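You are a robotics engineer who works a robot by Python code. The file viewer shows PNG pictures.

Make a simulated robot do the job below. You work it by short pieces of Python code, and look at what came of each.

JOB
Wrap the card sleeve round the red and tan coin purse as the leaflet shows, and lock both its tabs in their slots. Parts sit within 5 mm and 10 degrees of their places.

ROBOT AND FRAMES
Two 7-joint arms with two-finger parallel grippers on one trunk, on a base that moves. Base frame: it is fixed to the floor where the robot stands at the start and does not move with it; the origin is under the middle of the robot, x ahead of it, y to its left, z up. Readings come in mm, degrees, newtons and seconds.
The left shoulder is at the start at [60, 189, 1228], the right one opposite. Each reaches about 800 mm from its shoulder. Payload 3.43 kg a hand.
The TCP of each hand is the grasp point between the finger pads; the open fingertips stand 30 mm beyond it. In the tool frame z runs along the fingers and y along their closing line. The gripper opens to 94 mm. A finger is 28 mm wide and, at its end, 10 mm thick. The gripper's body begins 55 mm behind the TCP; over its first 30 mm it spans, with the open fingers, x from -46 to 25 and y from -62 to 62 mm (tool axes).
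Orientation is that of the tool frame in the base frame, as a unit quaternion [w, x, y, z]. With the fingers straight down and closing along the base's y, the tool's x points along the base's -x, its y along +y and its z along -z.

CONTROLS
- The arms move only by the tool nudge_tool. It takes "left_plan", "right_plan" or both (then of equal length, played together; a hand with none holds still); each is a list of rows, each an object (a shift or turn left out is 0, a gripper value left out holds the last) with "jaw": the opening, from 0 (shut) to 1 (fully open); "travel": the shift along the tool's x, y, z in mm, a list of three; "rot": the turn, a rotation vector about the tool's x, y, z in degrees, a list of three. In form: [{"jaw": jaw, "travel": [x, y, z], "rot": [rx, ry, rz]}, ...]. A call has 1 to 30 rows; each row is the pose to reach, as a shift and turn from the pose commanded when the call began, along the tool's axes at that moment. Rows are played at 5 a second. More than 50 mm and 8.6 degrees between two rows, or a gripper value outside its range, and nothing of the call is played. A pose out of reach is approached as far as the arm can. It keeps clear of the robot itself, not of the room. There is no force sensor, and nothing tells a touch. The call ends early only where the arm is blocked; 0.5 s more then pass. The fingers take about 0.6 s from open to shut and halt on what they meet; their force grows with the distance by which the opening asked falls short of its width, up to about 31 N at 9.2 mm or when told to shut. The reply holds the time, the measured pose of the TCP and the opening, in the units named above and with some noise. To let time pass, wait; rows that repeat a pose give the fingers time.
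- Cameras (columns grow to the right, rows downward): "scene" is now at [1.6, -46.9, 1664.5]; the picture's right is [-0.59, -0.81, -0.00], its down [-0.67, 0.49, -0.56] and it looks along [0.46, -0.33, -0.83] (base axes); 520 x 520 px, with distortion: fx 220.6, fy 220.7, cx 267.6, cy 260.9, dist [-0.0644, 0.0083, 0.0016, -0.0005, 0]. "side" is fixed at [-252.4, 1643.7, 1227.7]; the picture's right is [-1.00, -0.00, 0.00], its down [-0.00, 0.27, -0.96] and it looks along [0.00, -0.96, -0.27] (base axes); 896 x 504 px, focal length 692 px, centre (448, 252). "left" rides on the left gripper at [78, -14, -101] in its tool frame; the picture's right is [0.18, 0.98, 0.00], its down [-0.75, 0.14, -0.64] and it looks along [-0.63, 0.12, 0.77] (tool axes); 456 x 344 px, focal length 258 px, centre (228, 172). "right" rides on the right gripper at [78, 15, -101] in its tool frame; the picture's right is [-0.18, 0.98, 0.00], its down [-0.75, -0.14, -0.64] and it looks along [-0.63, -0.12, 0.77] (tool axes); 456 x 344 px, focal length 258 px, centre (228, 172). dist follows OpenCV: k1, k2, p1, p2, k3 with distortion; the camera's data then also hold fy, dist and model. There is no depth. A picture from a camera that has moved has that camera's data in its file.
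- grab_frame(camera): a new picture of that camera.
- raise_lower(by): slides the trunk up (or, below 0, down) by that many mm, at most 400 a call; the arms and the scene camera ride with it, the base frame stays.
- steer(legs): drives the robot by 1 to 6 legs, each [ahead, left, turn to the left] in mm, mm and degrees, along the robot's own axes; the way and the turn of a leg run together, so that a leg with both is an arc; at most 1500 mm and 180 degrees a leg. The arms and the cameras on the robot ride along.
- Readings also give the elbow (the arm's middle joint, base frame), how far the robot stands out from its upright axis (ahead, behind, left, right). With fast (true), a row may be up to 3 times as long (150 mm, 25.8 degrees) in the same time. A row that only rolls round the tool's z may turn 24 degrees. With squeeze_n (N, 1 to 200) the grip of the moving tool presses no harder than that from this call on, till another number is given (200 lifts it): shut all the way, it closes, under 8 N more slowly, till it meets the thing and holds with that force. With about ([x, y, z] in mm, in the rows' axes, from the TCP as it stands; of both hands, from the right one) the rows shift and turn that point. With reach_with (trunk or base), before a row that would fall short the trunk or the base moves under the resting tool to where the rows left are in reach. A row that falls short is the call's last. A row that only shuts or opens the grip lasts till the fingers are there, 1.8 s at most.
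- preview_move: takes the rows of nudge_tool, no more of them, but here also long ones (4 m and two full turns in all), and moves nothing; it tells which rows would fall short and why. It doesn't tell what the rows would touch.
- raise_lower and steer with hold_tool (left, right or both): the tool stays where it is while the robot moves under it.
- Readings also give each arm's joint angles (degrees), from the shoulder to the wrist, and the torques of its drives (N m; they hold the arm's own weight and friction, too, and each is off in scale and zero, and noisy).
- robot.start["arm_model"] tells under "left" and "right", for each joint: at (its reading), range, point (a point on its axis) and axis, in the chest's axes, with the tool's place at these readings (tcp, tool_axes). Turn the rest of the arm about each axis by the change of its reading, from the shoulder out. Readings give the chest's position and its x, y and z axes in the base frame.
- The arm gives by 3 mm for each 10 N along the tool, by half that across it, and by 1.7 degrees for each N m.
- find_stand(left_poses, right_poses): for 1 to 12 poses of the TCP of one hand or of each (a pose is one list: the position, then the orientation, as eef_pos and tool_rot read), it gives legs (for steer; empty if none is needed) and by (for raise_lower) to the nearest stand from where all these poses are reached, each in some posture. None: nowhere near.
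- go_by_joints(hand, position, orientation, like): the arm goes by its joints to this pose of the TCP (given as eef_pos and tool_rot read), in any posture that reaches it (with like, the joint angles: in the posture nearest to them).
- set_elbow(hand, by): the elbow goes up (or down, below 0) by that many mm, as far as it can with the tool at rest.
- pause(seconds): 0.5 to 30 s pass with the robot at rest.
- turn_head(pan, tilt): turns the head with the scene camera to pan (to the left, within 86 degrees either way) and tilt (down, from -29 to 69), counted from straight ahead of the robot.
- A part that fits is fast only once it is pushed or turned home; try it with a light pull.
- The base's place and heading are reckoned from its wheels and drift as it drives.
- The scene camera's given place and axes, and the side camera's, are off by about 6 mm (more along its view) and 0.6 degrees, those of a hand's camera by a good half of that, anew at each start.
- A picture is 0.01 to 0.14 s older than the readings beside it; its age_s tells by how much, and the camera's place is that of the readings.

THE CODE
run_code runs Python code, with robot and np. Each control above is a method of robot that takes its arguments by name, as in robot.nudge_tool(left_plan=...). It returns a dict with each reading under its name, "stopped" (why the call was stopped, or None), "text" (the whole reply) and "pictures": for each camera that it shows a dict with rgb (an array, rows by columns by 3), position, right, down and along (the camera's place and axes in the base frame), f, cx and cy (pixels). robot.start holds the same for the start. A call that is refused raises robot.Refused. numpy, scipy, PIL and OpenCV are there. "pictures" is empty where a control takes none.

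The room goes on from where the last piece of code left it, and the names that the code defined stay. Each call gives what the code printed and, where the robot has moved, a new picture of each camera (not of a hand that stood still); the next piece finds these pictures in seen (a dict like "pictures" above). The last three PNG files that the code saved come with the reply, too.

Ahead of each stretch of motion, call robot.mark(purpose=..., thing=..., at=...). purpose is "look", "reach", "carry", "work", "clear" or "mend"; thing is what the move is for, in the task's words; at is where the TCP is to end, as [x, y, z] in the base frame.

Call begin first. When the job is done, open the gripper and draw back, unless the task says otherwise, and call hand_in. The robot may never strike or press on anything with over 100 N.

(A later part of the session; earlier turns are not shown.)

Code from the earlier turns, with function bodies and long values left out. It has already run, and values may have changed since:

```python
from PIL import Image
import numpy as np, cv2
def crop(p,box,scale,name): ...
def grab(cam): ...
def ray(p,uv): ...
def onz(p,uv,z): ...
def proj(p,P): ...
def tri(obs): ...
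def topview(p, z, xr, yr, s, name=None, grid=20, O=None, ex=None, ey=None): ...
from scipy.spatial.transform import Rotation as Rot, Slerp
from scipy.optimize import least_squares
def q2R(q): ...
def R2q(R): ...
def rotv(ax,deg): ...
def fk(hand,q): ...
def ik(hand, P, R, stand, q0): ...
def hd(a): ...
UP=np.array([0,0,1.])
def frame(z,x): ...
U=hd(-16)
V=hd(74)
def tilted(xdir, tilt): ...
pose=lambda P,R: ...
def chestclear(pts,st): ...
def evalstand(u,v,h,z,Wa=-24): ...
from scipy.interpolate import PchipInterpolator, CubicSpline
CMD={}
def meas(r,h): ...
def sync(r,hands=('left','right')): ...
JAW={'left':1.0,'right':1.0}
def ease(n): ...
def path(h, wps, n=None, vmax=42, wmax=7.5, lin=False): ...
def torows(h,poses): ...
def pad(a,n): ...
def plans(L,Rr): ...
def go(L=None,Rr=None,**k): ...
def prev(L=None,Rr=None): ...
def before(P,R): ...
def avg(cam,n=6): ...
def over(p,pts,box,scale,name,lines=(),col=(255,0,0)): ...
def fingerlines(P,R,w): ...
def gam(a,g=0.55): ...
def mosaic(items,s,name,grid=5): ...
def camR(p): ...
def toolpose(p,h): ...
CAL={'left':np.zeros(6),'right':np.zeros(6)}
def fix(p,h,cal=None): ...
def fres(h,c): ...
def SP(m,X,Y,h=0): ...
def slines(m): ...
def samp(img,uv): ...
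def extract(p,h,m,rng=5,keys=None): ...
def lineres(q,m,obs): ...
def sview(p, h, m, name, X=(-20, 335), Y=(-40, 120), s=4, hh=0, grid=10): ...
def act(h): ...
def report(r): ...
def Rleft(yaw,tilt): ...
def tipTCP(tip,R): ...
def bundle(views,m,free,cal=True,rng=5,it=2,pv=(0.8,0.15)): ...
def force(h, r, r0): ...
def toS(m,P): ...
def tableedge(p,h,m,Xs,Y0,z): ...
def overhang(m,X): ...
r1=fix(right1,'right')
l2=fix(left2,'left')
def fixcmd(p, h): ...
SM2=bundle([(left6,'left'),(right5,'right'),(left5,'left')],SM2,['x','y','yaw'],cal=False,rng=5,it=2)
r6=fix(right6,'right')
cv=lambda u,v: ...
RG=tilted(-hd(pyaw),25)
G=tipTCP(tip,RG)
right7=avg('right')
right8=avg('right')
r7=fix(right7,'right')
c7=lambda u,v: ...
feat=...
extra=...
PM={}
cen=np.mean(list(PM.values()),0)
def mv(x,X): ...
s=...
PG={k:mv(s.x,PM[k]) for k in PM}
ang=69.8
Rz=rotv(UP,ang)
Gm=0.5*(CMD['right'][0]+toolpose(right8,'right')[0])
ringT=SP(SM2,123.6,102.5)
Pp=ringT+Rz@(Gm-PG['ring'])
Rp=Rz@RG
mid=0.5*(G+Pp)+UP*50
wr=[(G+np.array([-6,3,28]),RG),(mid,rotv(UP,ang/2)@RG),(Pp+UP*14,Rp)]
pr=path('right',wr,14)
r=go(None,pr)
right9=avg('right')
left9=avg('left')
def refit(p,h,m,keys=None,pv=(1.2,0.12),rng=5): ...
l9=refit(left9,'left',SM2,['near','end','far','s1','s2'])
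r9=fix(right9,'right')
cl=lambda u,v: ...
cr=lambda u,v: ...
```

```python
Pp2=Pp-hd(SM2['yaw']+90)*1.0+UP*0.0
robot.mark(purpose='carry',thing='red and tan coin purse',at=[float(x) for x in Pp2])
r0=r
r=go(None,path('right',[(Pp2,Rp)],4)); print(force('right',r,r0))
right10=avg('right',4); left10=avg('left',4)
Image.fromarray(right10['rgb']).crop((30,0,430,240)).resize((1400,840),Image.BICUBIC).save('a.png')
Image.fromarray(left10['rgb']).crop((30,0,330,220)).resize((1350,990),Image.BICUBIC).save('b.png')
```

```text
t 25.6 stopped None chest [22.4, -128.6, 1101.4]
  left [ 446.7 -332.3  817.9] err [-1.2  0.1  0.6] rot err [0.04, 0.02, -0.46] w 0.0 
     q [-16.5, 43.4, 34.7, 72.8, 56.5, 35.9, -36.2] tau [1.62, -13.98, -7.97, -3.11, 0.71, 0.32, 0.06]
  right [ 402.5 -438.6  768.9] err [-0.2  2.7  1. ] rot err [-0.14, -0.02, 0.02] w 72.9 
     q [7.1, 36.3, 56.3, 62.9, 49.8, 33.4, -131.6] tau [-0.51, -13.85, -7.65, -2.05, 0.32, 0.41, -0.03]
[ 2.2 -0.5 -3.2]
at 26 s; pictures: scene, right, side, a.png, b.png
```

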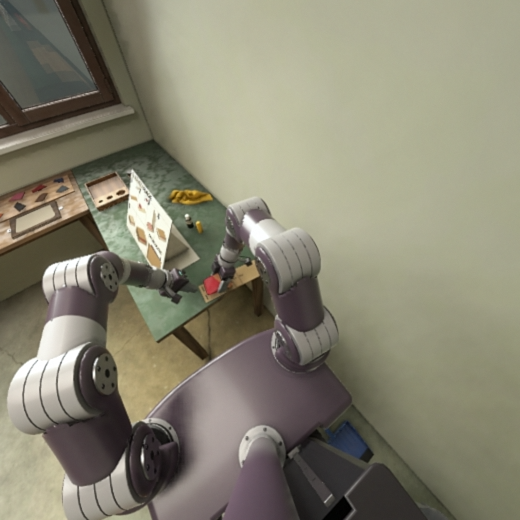

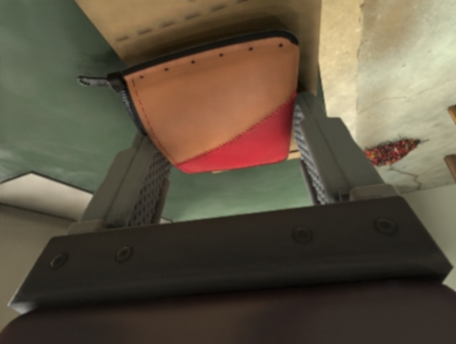

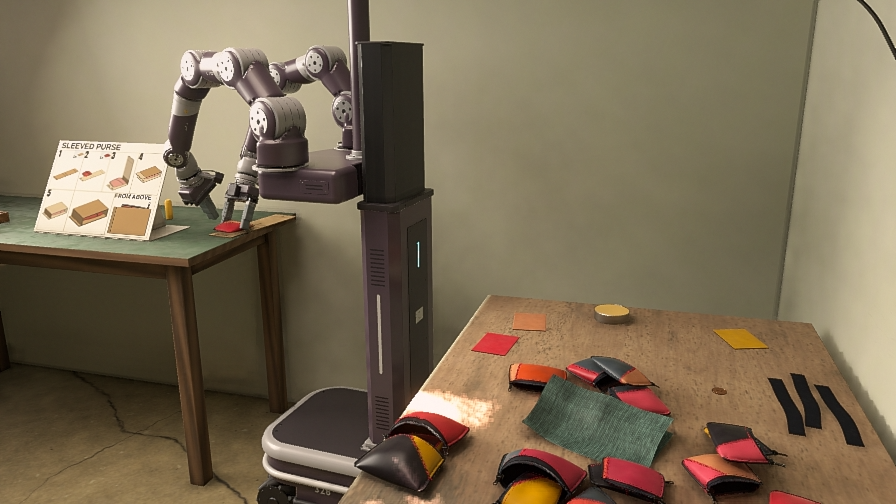

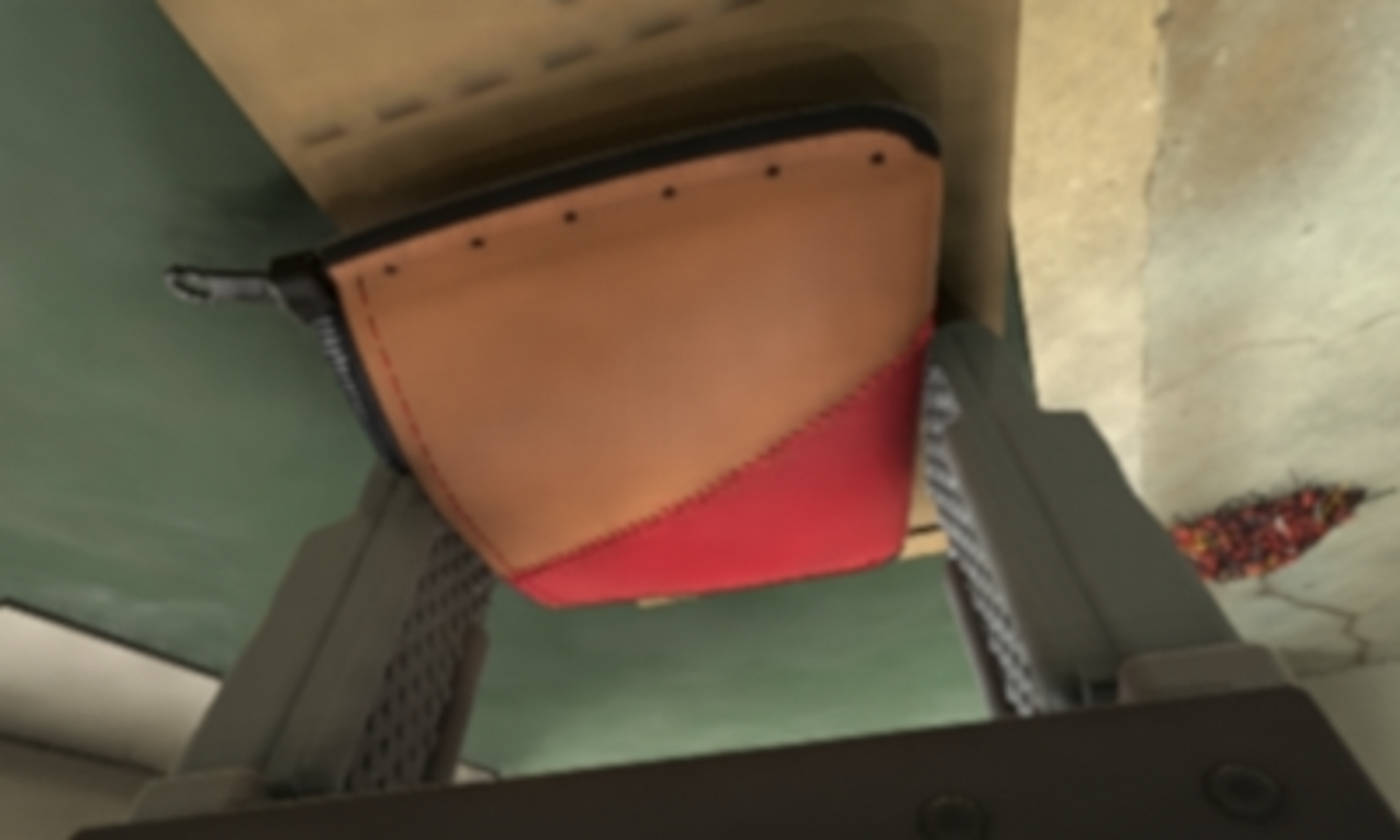

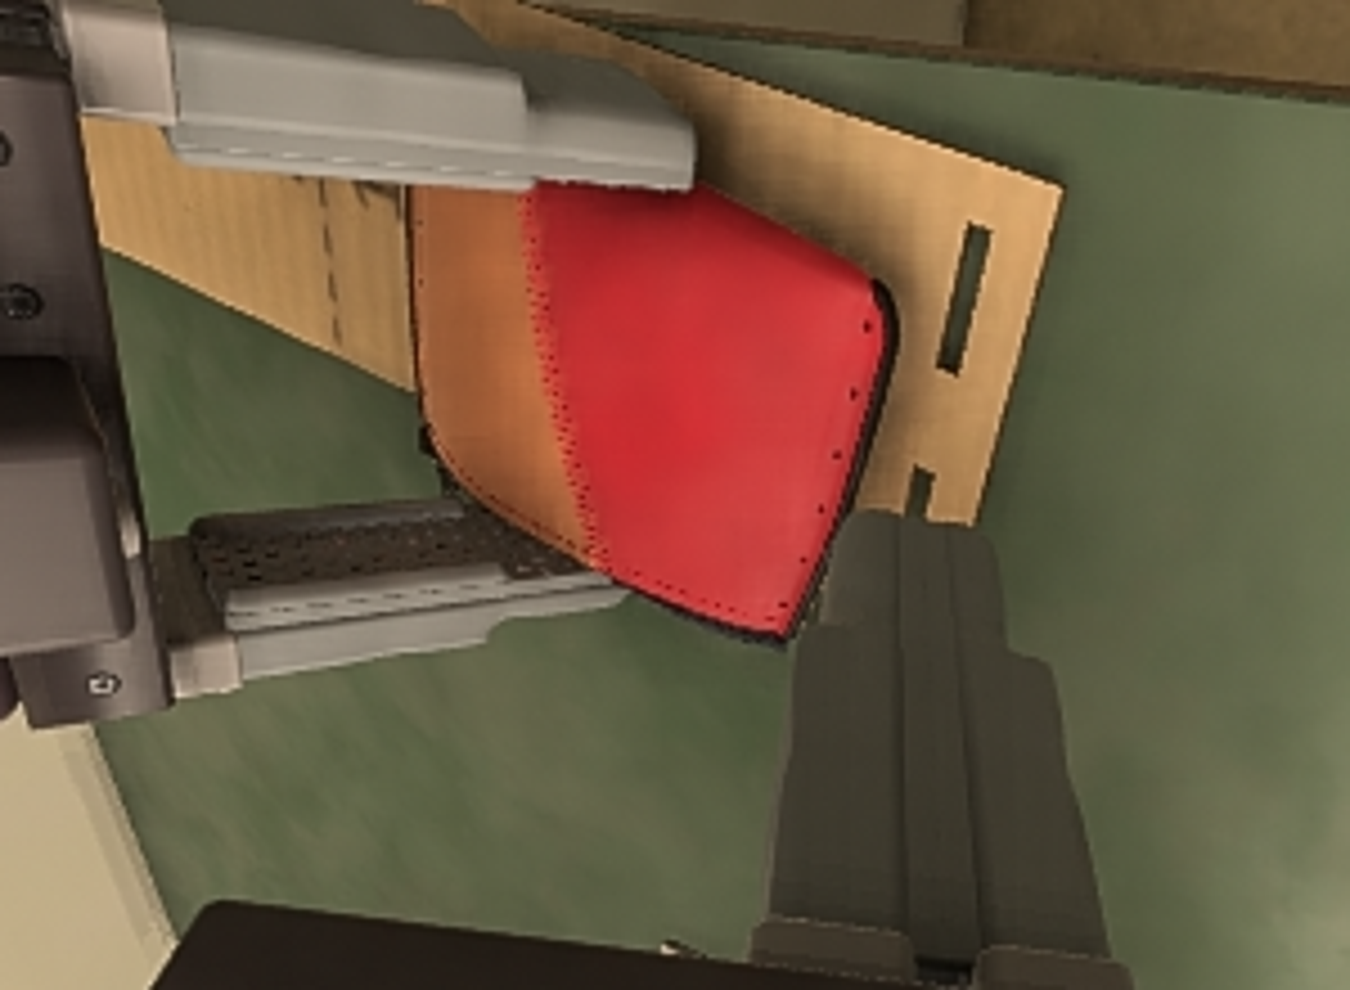

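```python
Pup=Pp2-Rp[:,2]*42+UP*4
robot.mark(purpose='clear',thing='red and tan coin purse',at=[float(x) for x in Pup])
pr=[(Pp2,Rp,0.97)]
CMDs=CMD['right']; JAW['right']=0.97
pr=pr+path('right',[(Pup,Rp,0.97)],4)
r=go(None,pr,squeeze_n=200)
right11=avg('right',4); left11=avg('left',4)
l11=refit(left11,'left',SM2,['near','end','far','s1','s2']); r11=refit(right11,'right',SM2,['near','far','c1','c2','end','s1'])
sview(l11,None,SM2,'a.png',X=(-15,150),Y=(-10,125),s=7,hh=10.5)
sview(r11,None,SM2,'b.png',X=(-15,150),Y=(-10,125),s=7,hh=10.5)
```

```text
t 27.4 stopped None chest [22.4, -128.6, 1101.4]
  left [ 446.6 -332.4  817.8] err [-1.2  0.1  0.6] rot err [0.05, 0.03, -0.46] w 0.0 
     q [-16.5, 43.4, 34.7, 72.8, 56.5, 35.9, -36.2] tau [0.83, -13.82, -7.96, -2.43, 0.61, 0.34, 0.07]
  right [ 394.  -453.8  810.7] err [0.3 2.8 0.7] rot err [-0.07, -0.08, -0.03] w 90.8 
     q [9.7, 29.1, 55.1, 68.3, 45.4, 36.3, -129.1] tau [-0.71, -12.35, -8.35, -2.55, 0.25, 0.55, 0.06]
refit [0.28, -0.35, -0.19, 0.01, 0.0, -0.01] {'near': 41, 'far': 85, 'end': 29, 's1': 10, 's2': 4}
refit [2.38, -1.56, -0.58, 0.03, 0.1, -0.04] {'near': 34, 'far': 7, 'end': 8, 'c1': 4, 's1': 2}
at 27 s; pictures: scene, right, side, a.png, b.png
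```

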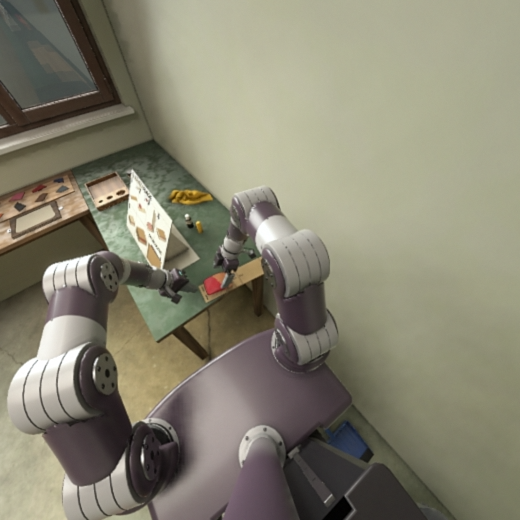

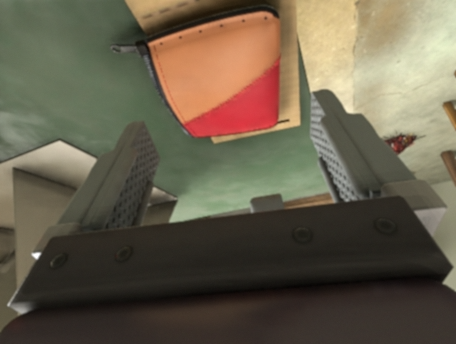

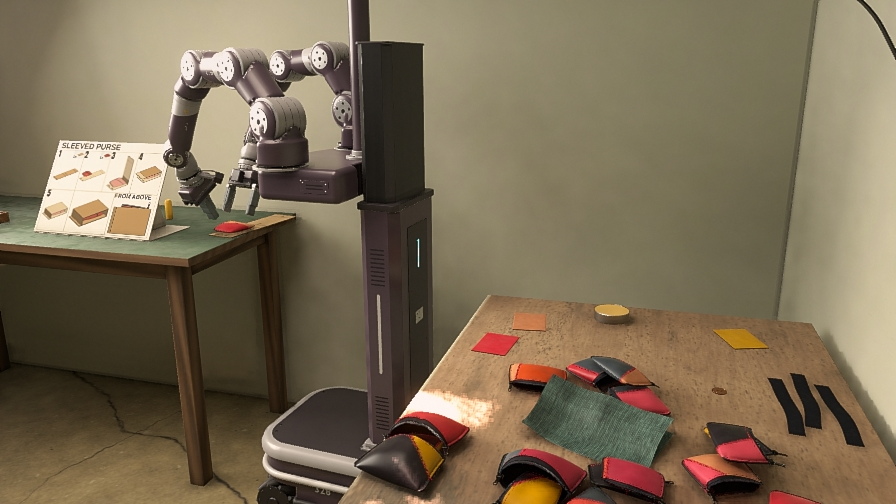

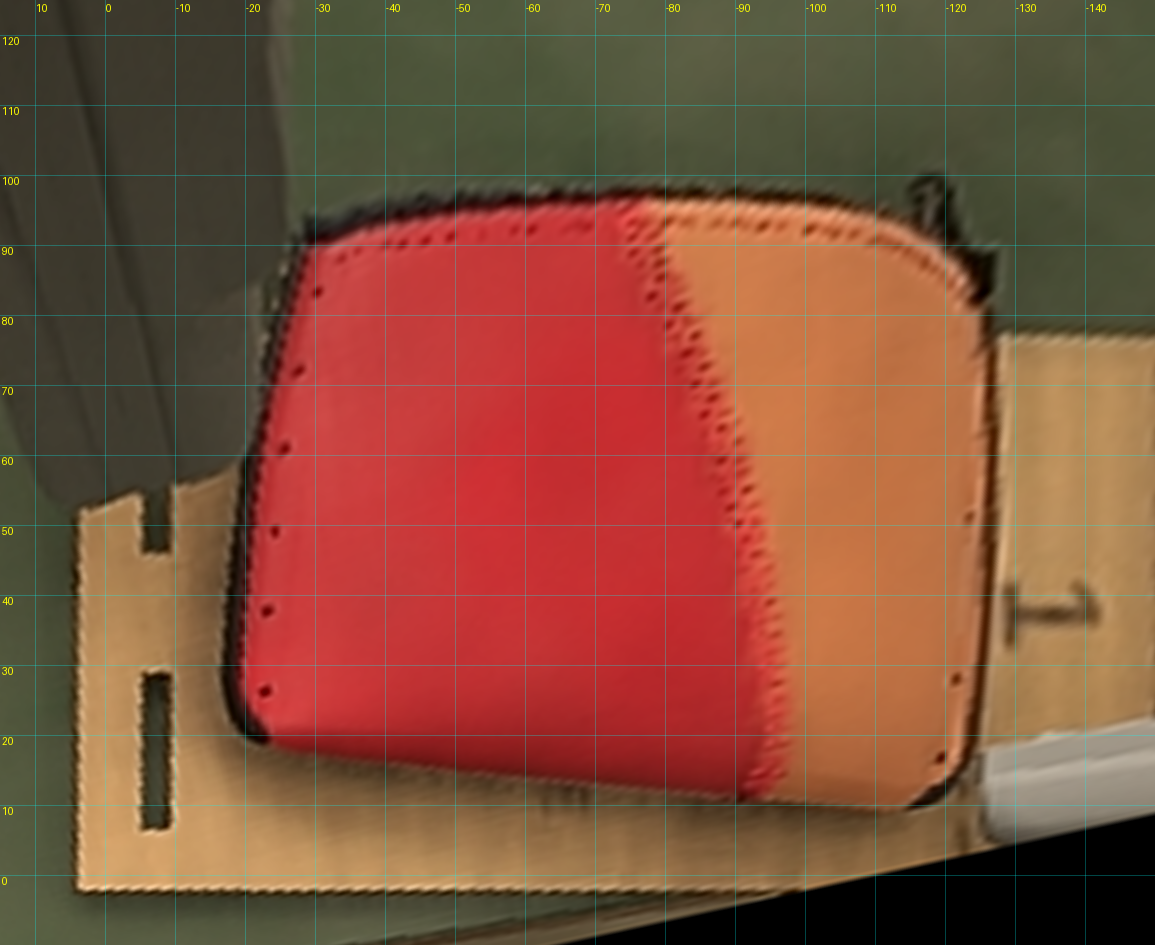

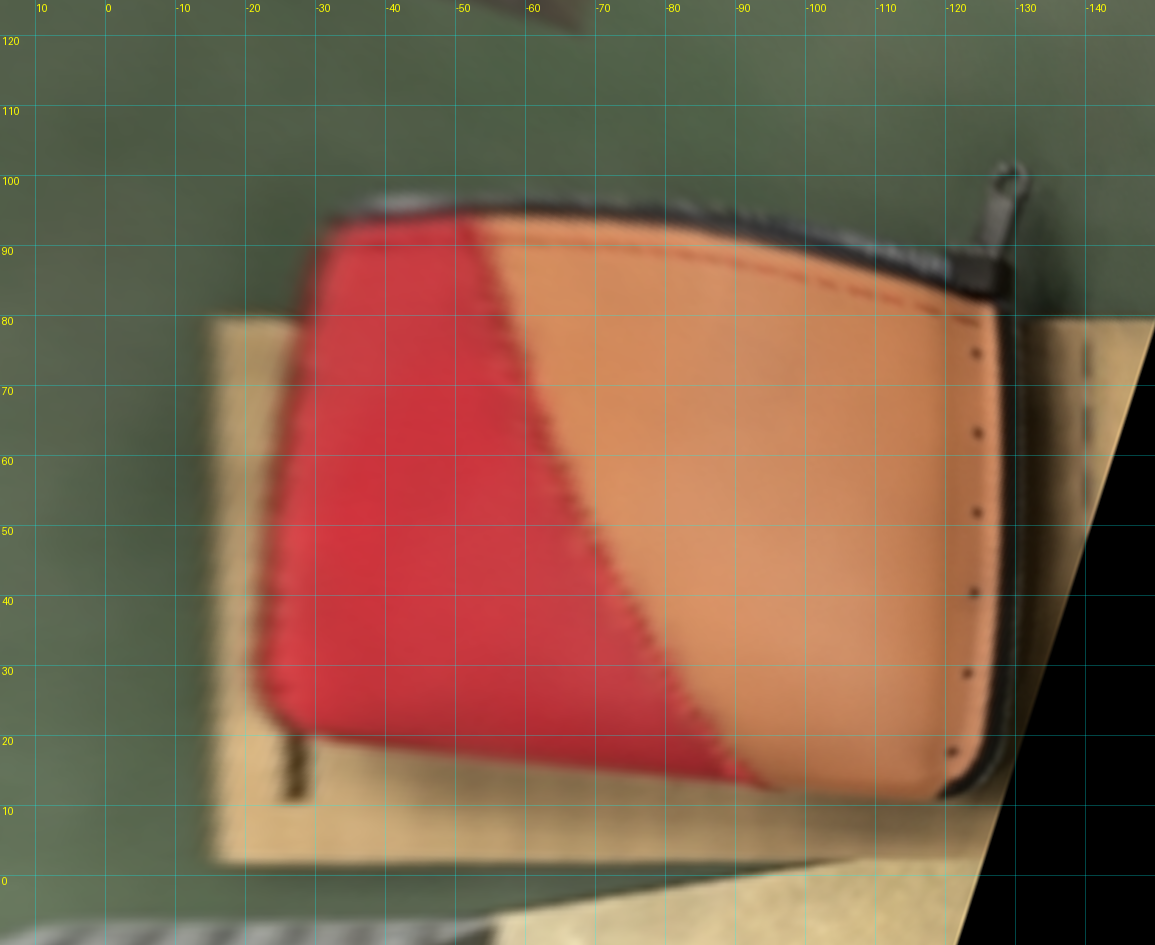

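```python
Wd=hd(SM2['yaw']); Sd=hd(SM2['yaw']+90)
st=(22,-129.3,-21,1101.4)
Rpin=frame(Wd,Sd); Ppin=SP(SM2,250,13-30,-1.2); Ppre=Ppin-Wd*30
q0=np.array(r['right_joint angles'])
def fkw(h,q):
    p,R,pts=fk(h,q); Rc=rotv(UP,st[2]); c=np.array([st[0],st[1],st[3]]); return Rc@p+c,Rc@R,pts@Rc.T+c
def inplane(P,pitch,roll):
    sh=fkw('right',q0)[2][0]; d=np.array(P)-sh; a=np.degrees(np.arctan2(d[1],d[0]))
    R=tilted(-hd(a),pitch); return R@rotv([0,0,1],roll)
PA=np.array([352,-500,838.]); PB=np.array([300,-522,815.]); PC=np.array([262,-541,762.])
wr=[(PA,inplane(PA,18,-50),0.75),(PB,inplane(PB,48,10),0.5),(PC,frame(Wd*np.cos(.25)-UP*np.sin(.25),Sd)@rotv([0,0,1],-25),0.35),(Ppre,Rpin,0.28)]
pr=path('right',wr,30)
def check(h,poses,q):
    prevP,prevR=CMD[h]
    for i,(P,R,j) in enumerate(poses):
        q,e,pts=ik(h,P,R,st,q)
        corners=np.array([P+R@np.array(c) for c in [(x,y,z) for x in(-14,14) for y in (-(j*47+10),j*47+10) for z in (30,)]+[(x,y,z) for x in(-46,25) for y in (-62,62) for z in (-55,-85)]+[(100,y,z) for y in(-20,35) for z in (-80,-120)]])
        over=corners[corners@U>440]
        print(i,np.round(q),'e%.0f'%e,'step %.0f %.1f'%(np.linalg.norm(P-prevP),np.degrees(Rot.from_matrix(prevR.T@R).magnitude())),'minv %.0f'%min((corners@V).min(),(pts@V).min()-60),'low over table %.0f'%(over[:,2].min() if len(over) else 0),'chest %.0f'%chestclear(pts,st))
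        prevP,prevR=P,R
check('right',pr,q0)
```

```text
0 [  10.   28.   56.   69.   46.   35. -128.] e0 step 5 2.8 minv -474 low over table 779 chest 282
1 [  11.   26.   56.   71.   47.   32. -127.] e0 step 7 3.6 minv -476 low over table 782 chest 281
2 [  11.   23.   57.   74.   47.   28. -124.] e0 step 8 4.4 minv -477 low over table 785 chest 277
3 [  10.   21.   58.   77.   48.   24. -122.] e0 step 9 5.1 minv -478 low over table 788 chest 272
4 [  10.   18.   58.   80.   49.   20. -119.] e0 step 10 5.7 minv -477 low over table 792 chest 267
5 [   9.   16.   58.   83.   51.   14. -115.] e0 step 10 6.3 minv -473 low over table 794 chest 261
6 [   8.   15.   57.   87.   52.    8. -110.] e0 step 9 6.8 minv -467 low over table 796 chest 256
7 [   7.   16.   54.   92.   55.    2. -107.] e0 step 8 7.3 minv -459 low over table 796 chest 250
8 [   8.    6.   69.   84.   59.    2. -105.] e0 step 7 7.2 minv -456 low over table 796 chest 233
9 [   9.   -6.   86.   75.   64.    4. -104.] e0 step 7 8.0 minv -456 low over table 795 chest 212
10 [  11.  -13.   95.   71.  104.    5. -138.] e0 step 7 8.3 minv -461 low over table 794 chest 193
11 [  13.  -13.   95.   75.  144.   10. -172.] e1 step 7 8.6 minv -463 low over table 793 chest 179
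12 [  15.  -12.   95.   78.  150.   16. -172.] e6 step 7 8.7 minv -464 low over table 792 chest 166
13 [  16.  -11.   95.   80.  157.   23. -172.] e8 step 7 8.9 minv -466 low over table 791 chest 151
14 [  17.   -8.   95.   83.  164.   32. -172.] e8 step 8 8.9 minv -472 low over table 790 chest 136
15 [  19.   -5.   95.   84.  164.   39. -167.] e14 step 8 8.9 minv -477 low over table 790 chest 123
16 [  21.   -2.   95.   84.  164.   47. -161.] e14 step 8 8.4 minv -483 low over table 789 chest 112
17 [  23.    4.   95.   84.  164.   55. -156.] e6 step 9 8.7 minv -491 low over table 789 chest 101
18 [  24.    5.   95.   82.  161.   55. -148.] e13 step 10 8.6 minv -497 low over table 788 chest 101
19 [  29.    8.   95.   80.  155.   55. -140.] e26 step 10 8.3 minv -502 low over table 785 chest 101
20 [  32.   10.   95.   77.  149.   55. -132.] e38 step 10 8.0 minv -505 low over table 782 chest 103
21 [  35.   13.   95.   74.  145.   55. -125.] e50 step 10 7.7 minv -506 low over table 779 chest 106
22 [  37.   15.   95.   71.  142.   55. -119.] e62 step 9 7.3 minv -512 low over table 775 chest 110
23 [  39.   18.   95.   68.  139.   55. -112.] e72 step 8 6.8 minv -519 low over table 0 chest 113
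24 [  41.   21.   95.   65.  136.   55. -106.] e81 step 8 6.3 minv -526 low over table 0 chest 117
25 [  43.   23.   95.   63.  133.   55. -101.] e90 step 7 5.7 minv -532 low over table 0 chest 120
26 [ 44.  25.  95.  60. 131.  55. -96.] e97 step 6 5.1 minv -537 low over table 0 chest 123
27 [ 45.  27.  95.  58. 130.  55. -92.] e103 step 6 4.4 minv -540 low over table 0 chest 125
28 [ 46.  29.  95.  56. 129.  55. -89.] e109 step 5 3.6 minv -543 low over table 0 chest 126
29 [ 46.  30.  95.  55. 128.  55. -87.] e113 step 4 2.8 minv -545 low over table 0 chest 127
at 27 s; pictures: none, as the robot has not moved
```

```python
PA=np.array([378,-478,828.]); PB=np.array([318,-515,815.]); PC=np.array([268,-538,768.])
wr=[(PA,inplane(PA,4,-52),0.8),(PB,inplane(PB,42,0),0.55),(PC,frame(hd(-31)*np.cos(.3)-UP*np.sin(.3),Sd)@rotv([0,0,1],-40),0.35),(Ppre,Rpin,0.28)]
def ease(n,k=0.65):
    t=np.arange(1,n+1)/n
    return (1-k)*t+k*(3*t*t-2*t**3)
def path(h,wps,n=None,vmax=42,wmax=7.5,lin=False,k=0.65):
    Ps=[CMD[h][0]]+[np.array(w[0],float) for w in wps]; Rs=[CMD[h][1]]+[w[1] for w in wps]
    js=[JAW[h]]
    for w in wps: js.append(w[2] if len(w)>2 and w[2] is not None else js[-1])
    d=[max(np.linalg.norm(Ps[i+1]-Ps[i])/vmax,np.degrees(Rot.from_matrix(Rs[i].T@Rs[i+1]).magnitude())/wmax,0.3) for i in range(len(wps))]
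    T=np.r_[0,np.cumsum(d)]
    if n is None: n=int(np.ceil(T[-1]*1.38))
    t=ease(n,k)*T[-1]; t[-1]=T[-1]
    P=np.array([np.interp(t,T,np.array(Ps)[:,i]) for i in range(3)]).T if (lin or len(wps)==1) else PchipInterpolator(T,np.array(Ps))(t)
    R=Slerp(T,Rot.from_matrix(np.array(Rs)))(t).as_matrix()
    J=np.interp(t,T,js)
    return [(P[i],R[i],float(J[i])) for i in range(n)]
pr=path('right',wr,30,k=0.2)
check('right',pr,q0)
RL=Rleft(SM2['yaw'],40)
# fingertip centre when its lower corner presses at X=4.5
def Ltip(X,Y,h,R=None): return tipTCP(SP(SM2,X,Y,h),RL if R is None else R)
Lhold=Ltip(4.5+7.3,46,5.6); Lhov=Lhold+UP*16+Sd*4
pl=path('left',[(Lhov,RL,0.0)],12)
print(ik('left',Lhold,RL,st,np.array(r['left_joint angles']))[:2])
prev(pl,pr)
```

```text
0 [   9.   28.   54.   71.   43.   33. -122.] e0 step 5 5.7 minv -470 low over table 781 chest 287
1 [   8.   27.   52.   74.   39.   29. -113.] e0 step 6 6.0 minv -467 low over table 785 chest 290
2 [   6.   27.   49.   78.   33.   26. -102.] e0 step 6 6.2 minv -462 low over table 789 chest 293
3 [  5.  27.  46.  81.  24.  23. -88.] e0 step 6 6.5 minv -456 low over table 792 chest 296
4 [  3.  28.  44.  83.  13.  21. -71.] e0 step 5 6.7 minv -448 low over table 794 chest 298
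5 [  2.  28.  43.  83.   0.  22. -52.] e0 step 5 6.8 minv -440 low over table 795 chest 300
6 [  3.  25.  46.  85.   5.  16. -53.] e0 step 6 7.0 minv -440 low over table 793 chest 288
7 [  5.  21.  51.  86.  15.  11. -57.] e0 step 6 7.2 minv -439 low over table 791 chest 273
8 [  6.  13.  65.  80.  27.   8. -64.] e0 step 7 7.3 minv -438 low over table 789 chest 254
9 [  7.   2.  80.  72.  36.   7. -69.] e0 step 8 7.4 minv -443 low over table 787 chest 231
10 [  8.  -8.  95.  64.  46.   7. -73.] e0 step 8 7.5 minv -448 low over table 786 chest 207
11 [  10.   -9.   95.   69.  126.    6. -148.] e0 step 8 7.6 minv -451 low over table 785 chest 193
12 [  11.   -9.   95.   73.  155.   12. -172.] e2 step 8 7.6 minv -453 low over table 784 chest 178
13 [  13.   -8.   95.   76.  160.   19. -172.] e7 step 8 7.7 minv -457 low over table 784 chest 165
14 [  15.   -7.   95.   79.  164.   27. -172.] e11 step 8 7.7 minv -464 low over table 783 chest 150
15 [  17.   -5.   95.   81.  164.   35. -168.] e12 step 8 7.4 minv -471 low over table 781 chest 135
16 [  19.   -1.   95.   82.  164.   44. -164.] e8 step 9 7.7 minv -479 low over table 774 chest 122
17 [  21.    5.   95.   82.  164.   53. -161.] e4 step 10 7.6 minv -487 low over table 783 chest 109
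18 [  22.    7.   95.   81.  164.   55. -155.] e12 step 11 7.6 minv -493 low over table 780 chest 106
19 [  25.    8.   95.   79.  161.   55. -149.] e26 step 11 7.5 minv -497 low over table 778 chest 105
20 [  27.   10.   95.   77.  158.   55. -143.] e39 step 10 7.4 minv -500 low over table 775 chest 105
21 [  29.   12.   95.   75.  157.   55. -137.] e52 step 10 7.3 minv -502 low over table 772 chest 106
22 [  30.   14.   95.   74.  156.   55. -131.] e65 step 8 7.2 minv -502 low over table 769 chest 107
23 [  34.   16.   95.   71.  150.   55. -124.] e72 step 8 7.0 minv -506 low over table 767 chest 109
24 [  38.   19.   95.   68.  143.   55. -117.] e78 step 7 6.8 minv -516 low over table 0 chest 112
25 [  40.   21.   95.   65.  139.   55. -110.] e85 step 7 6.7 minv -525 low over table 0 chest 116
26 [  42.   24.   95.   62.  135.   55. -104.] e92 step 7 6.5 minv -531 low over table 0 chest 119
27 [ 44.  26.  95.  60. 132.  55. -98.] e99 step 6 6.2 minv -537 low over table 0 chest 123
28 [ 45.  28.  95.  57. 130.  55. -92.] e106 step 6 6.0 minv -542 low over table 0 chest 125
29 [ 46.  30.  95.  55. 128.  55. -87.] e113 step 5 5.7 minv -545 low over table 0 chest 127
(array([-15.8,  56.6,  37.2,  59.9,  70.4,  41.9, -49.5]), np.float64(0.0017383353260652565))
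right hand would fall short: row 14, 15, 16, 17, 18, 19, 20, 21, 22, 23, 24, 25, 26, 27, 28, 29, 30 (row 14: joint 3, 7 at its end (1 is at the shoulder); short by 8.0 mm and 8.0 degrees; another posture of the arm reaches the last pose; with reach_with the robot looks for a place from which the rows are in reach)
at 27 s; pictures: scene, side
```

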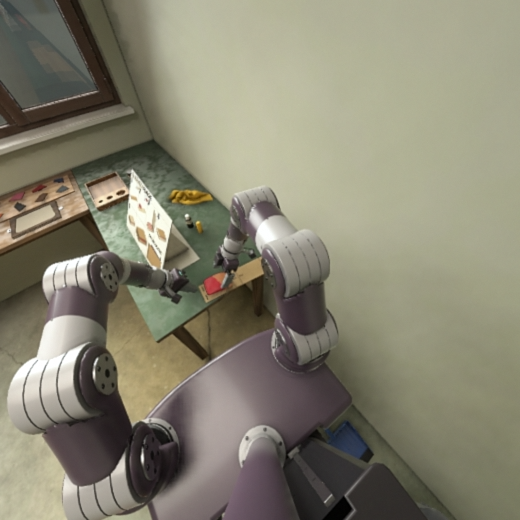

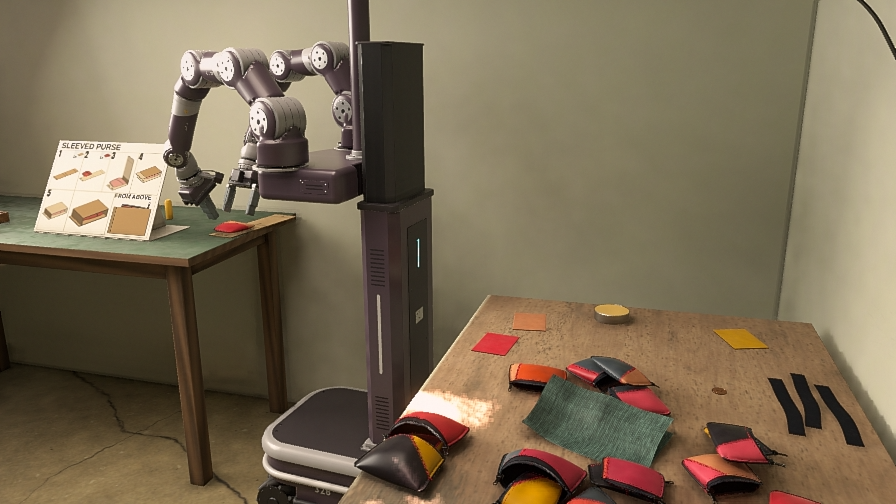

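```python
SH=fkw('right',q0)[2][0]
def plr(P,pitch,lean,roll):
    d=np.array(P)-SH; a=np.degrees(np.arctan2(d[1],d[0]))
    return tilted(-hd(a),pitch)@rotv([1,0,0],lean)@rotv([0,0,1],roll)
def unplr(P,R,x0):
    return least_squares(lambda x:Rot.from_matrix(plr(P,*x).T@R).as_rotvec(),x0).x
a0=unplr(*CMD['right'],[0,20,-100]); a1=unplr(Ppre,Rpin,[90,-20,90]); print(a0,a1)
n=28
t=ease(n,0.3)
Pk=PchipInterpolator([0,.25,.55,.82,1],np.array([CMD['right'][0],[372,-482,826],[315,-515,808],[264,-540,758],Ppre]))(t)
pit=PchipInterpolator([0,.22,.55,1],[a0[0],7,44,a1[0]])(t)
lea=PchipInterpolator([0,.24,.35,.6,1],[a0[1],0,0,0,a1[1]])(t)
rol=PchipInterpolator([0,.22,.55,1],[a0[2],a0[2]+38,-5,a1[2]])(t)
pr=[(Pk[i],plr(Pk[i],pit[i],lea[i],rol[i]),float(0.97+(0.28-0.97)*t[i])) for i in range(n)]
check('right',pr,q0)
prev(pl,pr)
```

```text
[  5.5 -24.4 -76.9] [ 90. -18.  90.]
0 [   9.   29.   53.   71.   41.   32. -119.] e0 step 4 7.1 minv -468 low over table 779 chest 288
1 [   7.   28.   51.   75.   37.   28. -108.] e0 step 4 7.4 minv -462 low over table 782 chest 292
2 [  5.  28.  48.  78.  30.  24. -95.] e0 step 5 7.5 minv -455 low over table 786 chest 294
3 [  4.  28.  45.  82.  23.  21. -80.] e0 step 5 7.4 minv -447 low over table 789 chest 295
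4 [  3.  29.  43.  85.  14.  18. -65.] e0 step 5 7.1 minv -439 low over table 790 chest 295
5 [  2.  28.  42.  86.   6.  17. -50.] e0 step 5 6.6 minv -431 low over table 791 chest 294
6 [  2.  28.  42.  87.   1.  16. -40.] e0 step 6 6.0 minv -426 low over table 791 chest 291
7 [  3.  26.  43.  89.   0.  13. -35.] e0 step 6 5.5 minv -428 low over table 791 chest 286
8 [  4.  25.  45.  91.   1.   8. -31.] e0 step 7 5.7 minv -433 low over table 789 chest 274
9 [  5.  22.  49.  93.   4.   1. -30.] e0 step 8 6.3 minv -438 low over table 786 chest 257
10 [  6.  19.  52.  96.  -1.  -8. -22.] e0 step 9 6.9 minv -443 low over table 783 chest 236
11 [  7.  18.  56.  98.  -0. -18. -19.] e0 step 10 7.4 minv -447 low over table 780 chest 211
12 [  8.  17.  60.  99.  -0. -28. -15.] e0 step 10 7.7 minv -450 low over table 778 chest 187
13 [  9.  16.  65. 100.  -0. -38. -11.] e0 step 10 7.8 minv -454 low over table 776 chest 165
14 [ 11.  17.  69.  99.  -0. -48.  -6.] e0 step 10 7.8 minv -462 low over table 775 chest 146
15 [ 12.  19.  72.  97.  -0. -56.  -0.] e0 step 10 8.0 minv -469 low over table 774 chest 129
16 [ 13.  21.  76.  95.  -0. -63.   6.] e0 step 11 8.4 minv -477 low over table 771 chest 114
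17 [ 15.  24.  79.  91.  -1. -71.  13.] e0 step 12 8.7 minv -484 low over table 769 chest 99
18 [ 18.  29.  82.  86.  -3. -77.  20.] e0 step 12 8.9 minv -490 low over table 766 chest 88
19 [ 21.  33.  84.  81.  -6. -83.  27.] e0 step 12 9.0 minv -495 low over table 763 chest 82
20 [ 24.  39.  86.  76. -10. -88.  33.] e0 step 11 9.0 minv -499 low over table 761 chest 79
21 [ 28.  44.  86.  71. -15. -93.  40.] e0 step 9 8.9 minv -501 low over table 760 chest 77
22 [ 32.  49.  86.  67. -20. -96.  46.] e0 step 8 8.7 minv -503 low over table 0 chest 78
23 [ 36.  55.  85.  63. -25. -99.  52.] e0 step 7 8.5 minv -504 low over table 0 chest 81
24 [  39.   60.   83.   59.  -31. -101.   58.] e0 step 6 8.2 minv -513 low over table 0 chest 85
25 [  43.   64.   81.   56.  -36. -102.   64.] e0 step 6 7.9 minv -522 low over table 0 chest 90
26 [  46.   69.   79.   53.  -41. -103.   70.] e0 step 5 7.5 minv -529 low over table 0 chest 97
27 [  47.   87.   70.   39.  -48. -114.   73.] e0 step 4 16.1 minv -528 low over table 0 chest 92
every row is in reach
at 27 s; pictures: scene, side
```

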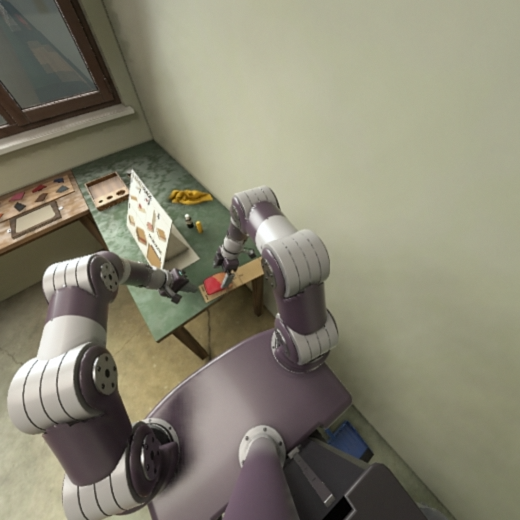

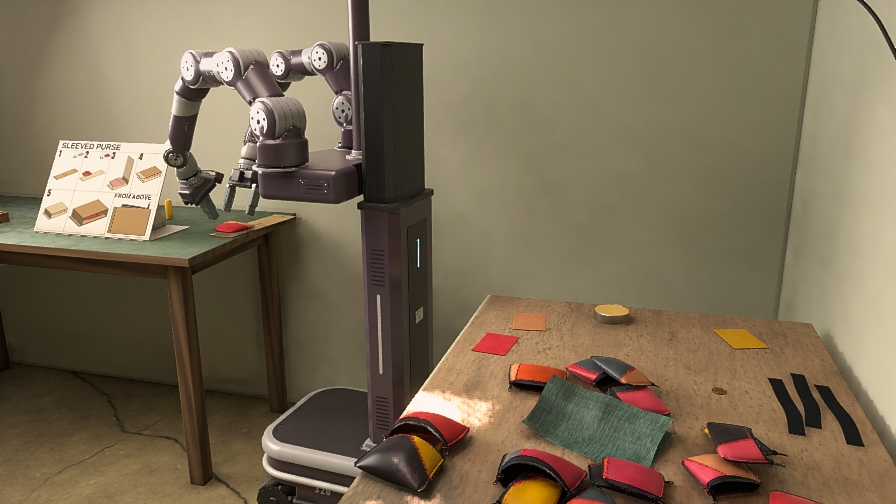

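```python
def tilted(xdir,tilt):
    xdir=np.array(xdir,float); t=np.radians(tilt)
    return frame(-UP*np.cos(t)-xdir*np.sin(t),xdir*np.cos(t)-UP*np.sin(t))
a1=unplr(Ppre,Rpin,[90,-20,90]); print(a1)
def resample(h,dense,n,k=0.25):
    Pd=np.array([CMD[h][0]]+[d[0] for d in dense]); Rd=Rot.from_matrix(np.array([CMD[h][1]]+[d[1] for d in dense])); Jd=np.array([JAW[h]]+[d[2] for d in dense])
    c=np.maximum(np.linalg.norm(np.diff(Pd,axis=0),axis=1)/50,np.degrees((Rd[:-1].inv()*Rd[1:]).magnitude())/8.6)+1e-6
    T=np.r_[0,np.cumsum(c)]; t=ease(n,k)*T[-1]; t[-1]=T[-1]; print('min rows %.1f'%T[-1])
    Rs=Slerp(T,Rd)(t).as_matrix()
    return [(np.array([np.interp(x,T,Pd[:,i]) for i in range(3)]),Rs[j],float(np.interp(x,T,Jd))) for j,x in enumerate(t)]
t=np.linspace(0,1,201)[1:]
Pk=PchipInterpolator([0,.25,.55,.82,1],np.array([CMD['right'][0],[372,-482,826],[315,-515,808],[264,-540,758],Ppre]))(t)
pit=PchipInterpolator([0,.22,.55,1],[a0[0],7,44,a1[0]])(t)
lea=PchipInterpolator([0,.24,.35,.6,1],[a0[1],0,0,0,a1[1]])(t)
rol=PchipInterpolator([0,.22,.55,1],[a0[2],a0[2]+38,-5,a1[2]])(t)
dense=[(Pk[i],plr(Pk[i],pit[i],lea[i],rol[i]),float(0.97+(0.28-0.97)*t[i])) for i in range(200)]
pr=resample('right',dense,30,0.3)
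check('right',pr,q0)
pl=path('left',[(Lhov,RL,0.0)],12); pl=[(CMD['left'][0],CMD['left'][1],0.0)]*16+pl
prev(pl,pr)
```

```text
[ 90. -18.  90.]
min rows 24.8
0 [   9.   29.   54.   70.   42.   34. -122.] e0 step 3 5.2 minv -469 low over table 778 chest 286
1 [   8.   28.   52.   73.   39.   30. -114.] e0 step 3 5.6 minv -465 low over table 781 chest 291
2 [   6.   28.   50.   76.   35.   27. -104.] e0 step 4 5.9 minv -460 low over table 783 chest 293
3 [  5.  28.  47.  79.  30.  24. -93.] e0 step 4 6.3 minv -454 low over table 786 chest 294
4 [  4.  28.  45.  82.  23.  21. -80.] e0 step 4 6.6 minv -447 low over table 789 chest 295
5 [  3.  29.  43.  85.  14.  18. -65.] e0 step 5 6.9 minv -439 low over table 790 chest 295
6 [  2.  28.  42.  87.   6.  17. -50.] e0 step 6 7.1 minv -431 low over table 791 chest 294
7 [  2.  27.  43.  88.   0.  15. -38.] e0 step 7 7.3 minv -425 low over table 791 chest 290
8 [  3.  25.  45.  90.   1.  10. -32.] e0 step 9 7.5 minv -431 low over table 790 chest 278
9 [  5.  22.  48.  93.   3.   2. -30.] e0 step 10 7.7 minv -438 low over table 787 chest 259
10 [  6.  20.  52.  96.  -1.  -9. -22.] e0 step 11 7.9 minv -443 low over table 783 chest 234
11 [  7.  18.  56.  99.  -0. -19. -18.] e0 step 11 8.0 minv -447 low over table 780 chest 208
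12 [  8.  17.  61. 100.  -0. -31. -14.] e0 step 11 8.1 minv -451 low over table 777 chest 183
13 [ 10.  17.  65. 100.  -0. -41. -10.] e0 step 11 8.1 minv -455 low over table 775 chest 160
14 [ 11.  18.  69.  99.  -0. -50.  -5.] e0 step 10 8.2 minv -464 low over table 774 chest 141
15 [ 12.  20.  73.  97.  -0. -58.   1.] e0 step 10 8.2 minv -472 low over table 773 chest 125
16 [ 14.  22.  76.  94.  -0. -65.   8.] e0 step 11 8.1 minv -478 low over table 771 chest 110
17 [ 16.  25.  79.  91.  -1. -72.  14.] e0 step 11 8.1 minv -485 low over table 768 chest 97
18 [ 18.  29.  82.  87.  -3. -78.  20.] e0 step 11 8.0 minv -490 low over table 766 chest 87
19 [ 21.  34.  84.  82.  -6. -83.  26.] e0 step 10 7.9 minv -495 low over table 763 chest 83
20 [ 23.  38.  85.  78.  -9. -88.  32.] e0 step 9 7.7 minv -498 low over table 762 chest 80
21 [ 27.  43.  86.  74. -13. -92.  38.] e0 step 8 7.6 minv -501 low over table 760 chest 78
22 [ 30.  47.  86.  70. -17. -95.  43.] e0 step 7 7.4 minv -502 low over table 760 chest 77
23 [ 33.  51.  85.  66. -21. -97.  48.] e0 step 6 7.1 minv -503 low over table 0 chest 79
24 [ 36.  55.  84.  63. -26. -99.  53.] e0 step 5 6.9 minv -506 low over table 0 chest 82
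25 [  39.   59.   83.   60.  -30. -101.   58.] e0 step 5 6.6 minv -513 low over table 0 chest 85
26 [  42.   63.   81.   57.  -35. -102.   62.] e0 step 4 6.3 minv -520 low over table 0 chest 89
27 [  44.   67.   80.   55.  -39. -103.   67.] e0 step 4 5.9 minv -526 low over table 0 chest 94
28 [  46.   70.   78.   53.  -42. -104.   72.] e0 step 4 5.6 minv -531 low over table 0 chest 98
29 [  48.   73.   76.   51.  -46. -104.   76.] e0 step 3 5.2 minv -535 low over table 0 chest 103
every row is in reach
at 27 s; pictures: scene, side
```

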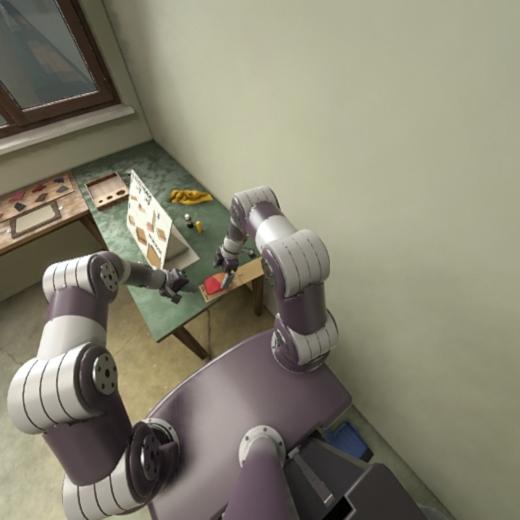

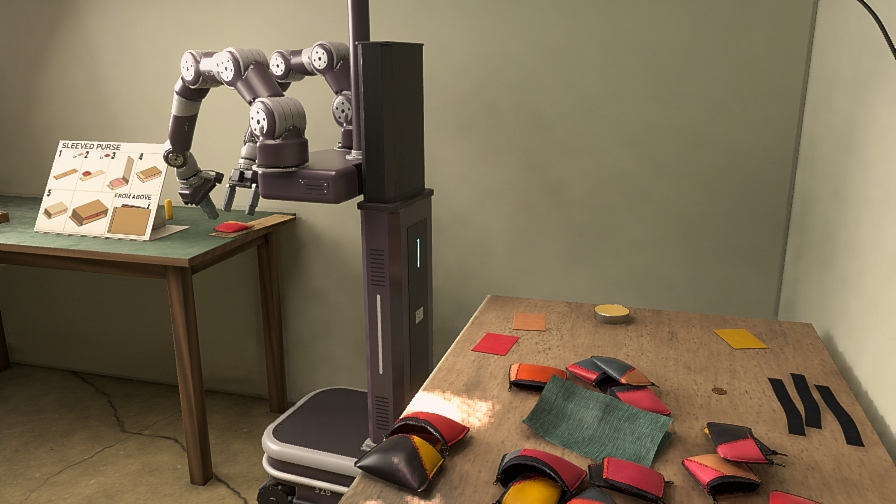

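```python
Pk=PchipInterpolator([0,.25,.55,.82,1],np.array([CMD['right'][0],[372,-482,826],[308,-513,812],[254,-537,764],Ppre]))(t)
dense=[(Pk[i],plr(Pk[i],pit[i],lea[i],rol[i]),float(0.97+(0.28-0.97)*t[i])) for i in range(200)]
pr=resample('right',dense,30,0.3)
def fingerpts(P,R,j):
    w=j*47
    return np.array([P+R@np.array([x,s*(w+y),z]) for s in(1,-1) for x in(-14,0,14) for y,z in[(0,30),(10,30),(0,10),(10,10),(18,8),(0,-20),(20,-20),(0,-50),(25,-50)]])
def carddist(pts):
    s=np.array([toS(SM2,p) for p in pts]); return np.linalg.norm(np.maximum(0,np.maximum(np.array([0,0,-30])-s,s-np.array([320,200,0]))),axis=1).min()
ds=[round(carddist(fingerpts(*p))) for p in pr]; print(ds)
if min(ds)>=13:
    robot.mark(purpose='reach',thing='card sleeve',at=[float(x) for x in Ppin])
    r=go(pl,pr)
    right12=avg('right'); left12=avg('left')
    Image.fromarray(right12['rgb']).resize((1368,1032),Image.BICUBIC).save('a.png')
    Image.fromarray(left12['rgb']).resize((1368,1032),Image.BICUBIC).save('b.png')
```

```text
min rows 24.8
[47, 49, 52, 55, 58, 59, 60, 60, 59, 56, 53, 51, 49, 48, 47, 46, 40, 35, 32, 29, 27, 26, 24, 23, 21, 20, 19, 18, 18, 17]
t 34.0 stopped None chest [21.8, -130.9, 1103.7]
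  left [ 443.1 -352.2  775.9] err [ 0.4 -0.7  0.3] rot err [0.17, 0.11, 0.01] w 0.0 
     q [-15.2, 52.8, 39.6, 60.4, 68.9, 42.5, -48.2] tau [0.77, -13.96, -7.54, -2.95, 0.69, 0.52, 0.08]
  right [ 246.3 -547.4  730.1] err [-0.7  0.8  0.3] rot err [0.09, -0.08, 0.25] w 25.9 
     q [47.7, 75.0, 71.4, 55.7, -45.8, -106.0, 74.4] tau [-0.37, -10.01, -0.63, 1.15, -0.17, -1.01, -0.05]
at 34 s; pictures: scene, right, left, side, a.png, b.png
```

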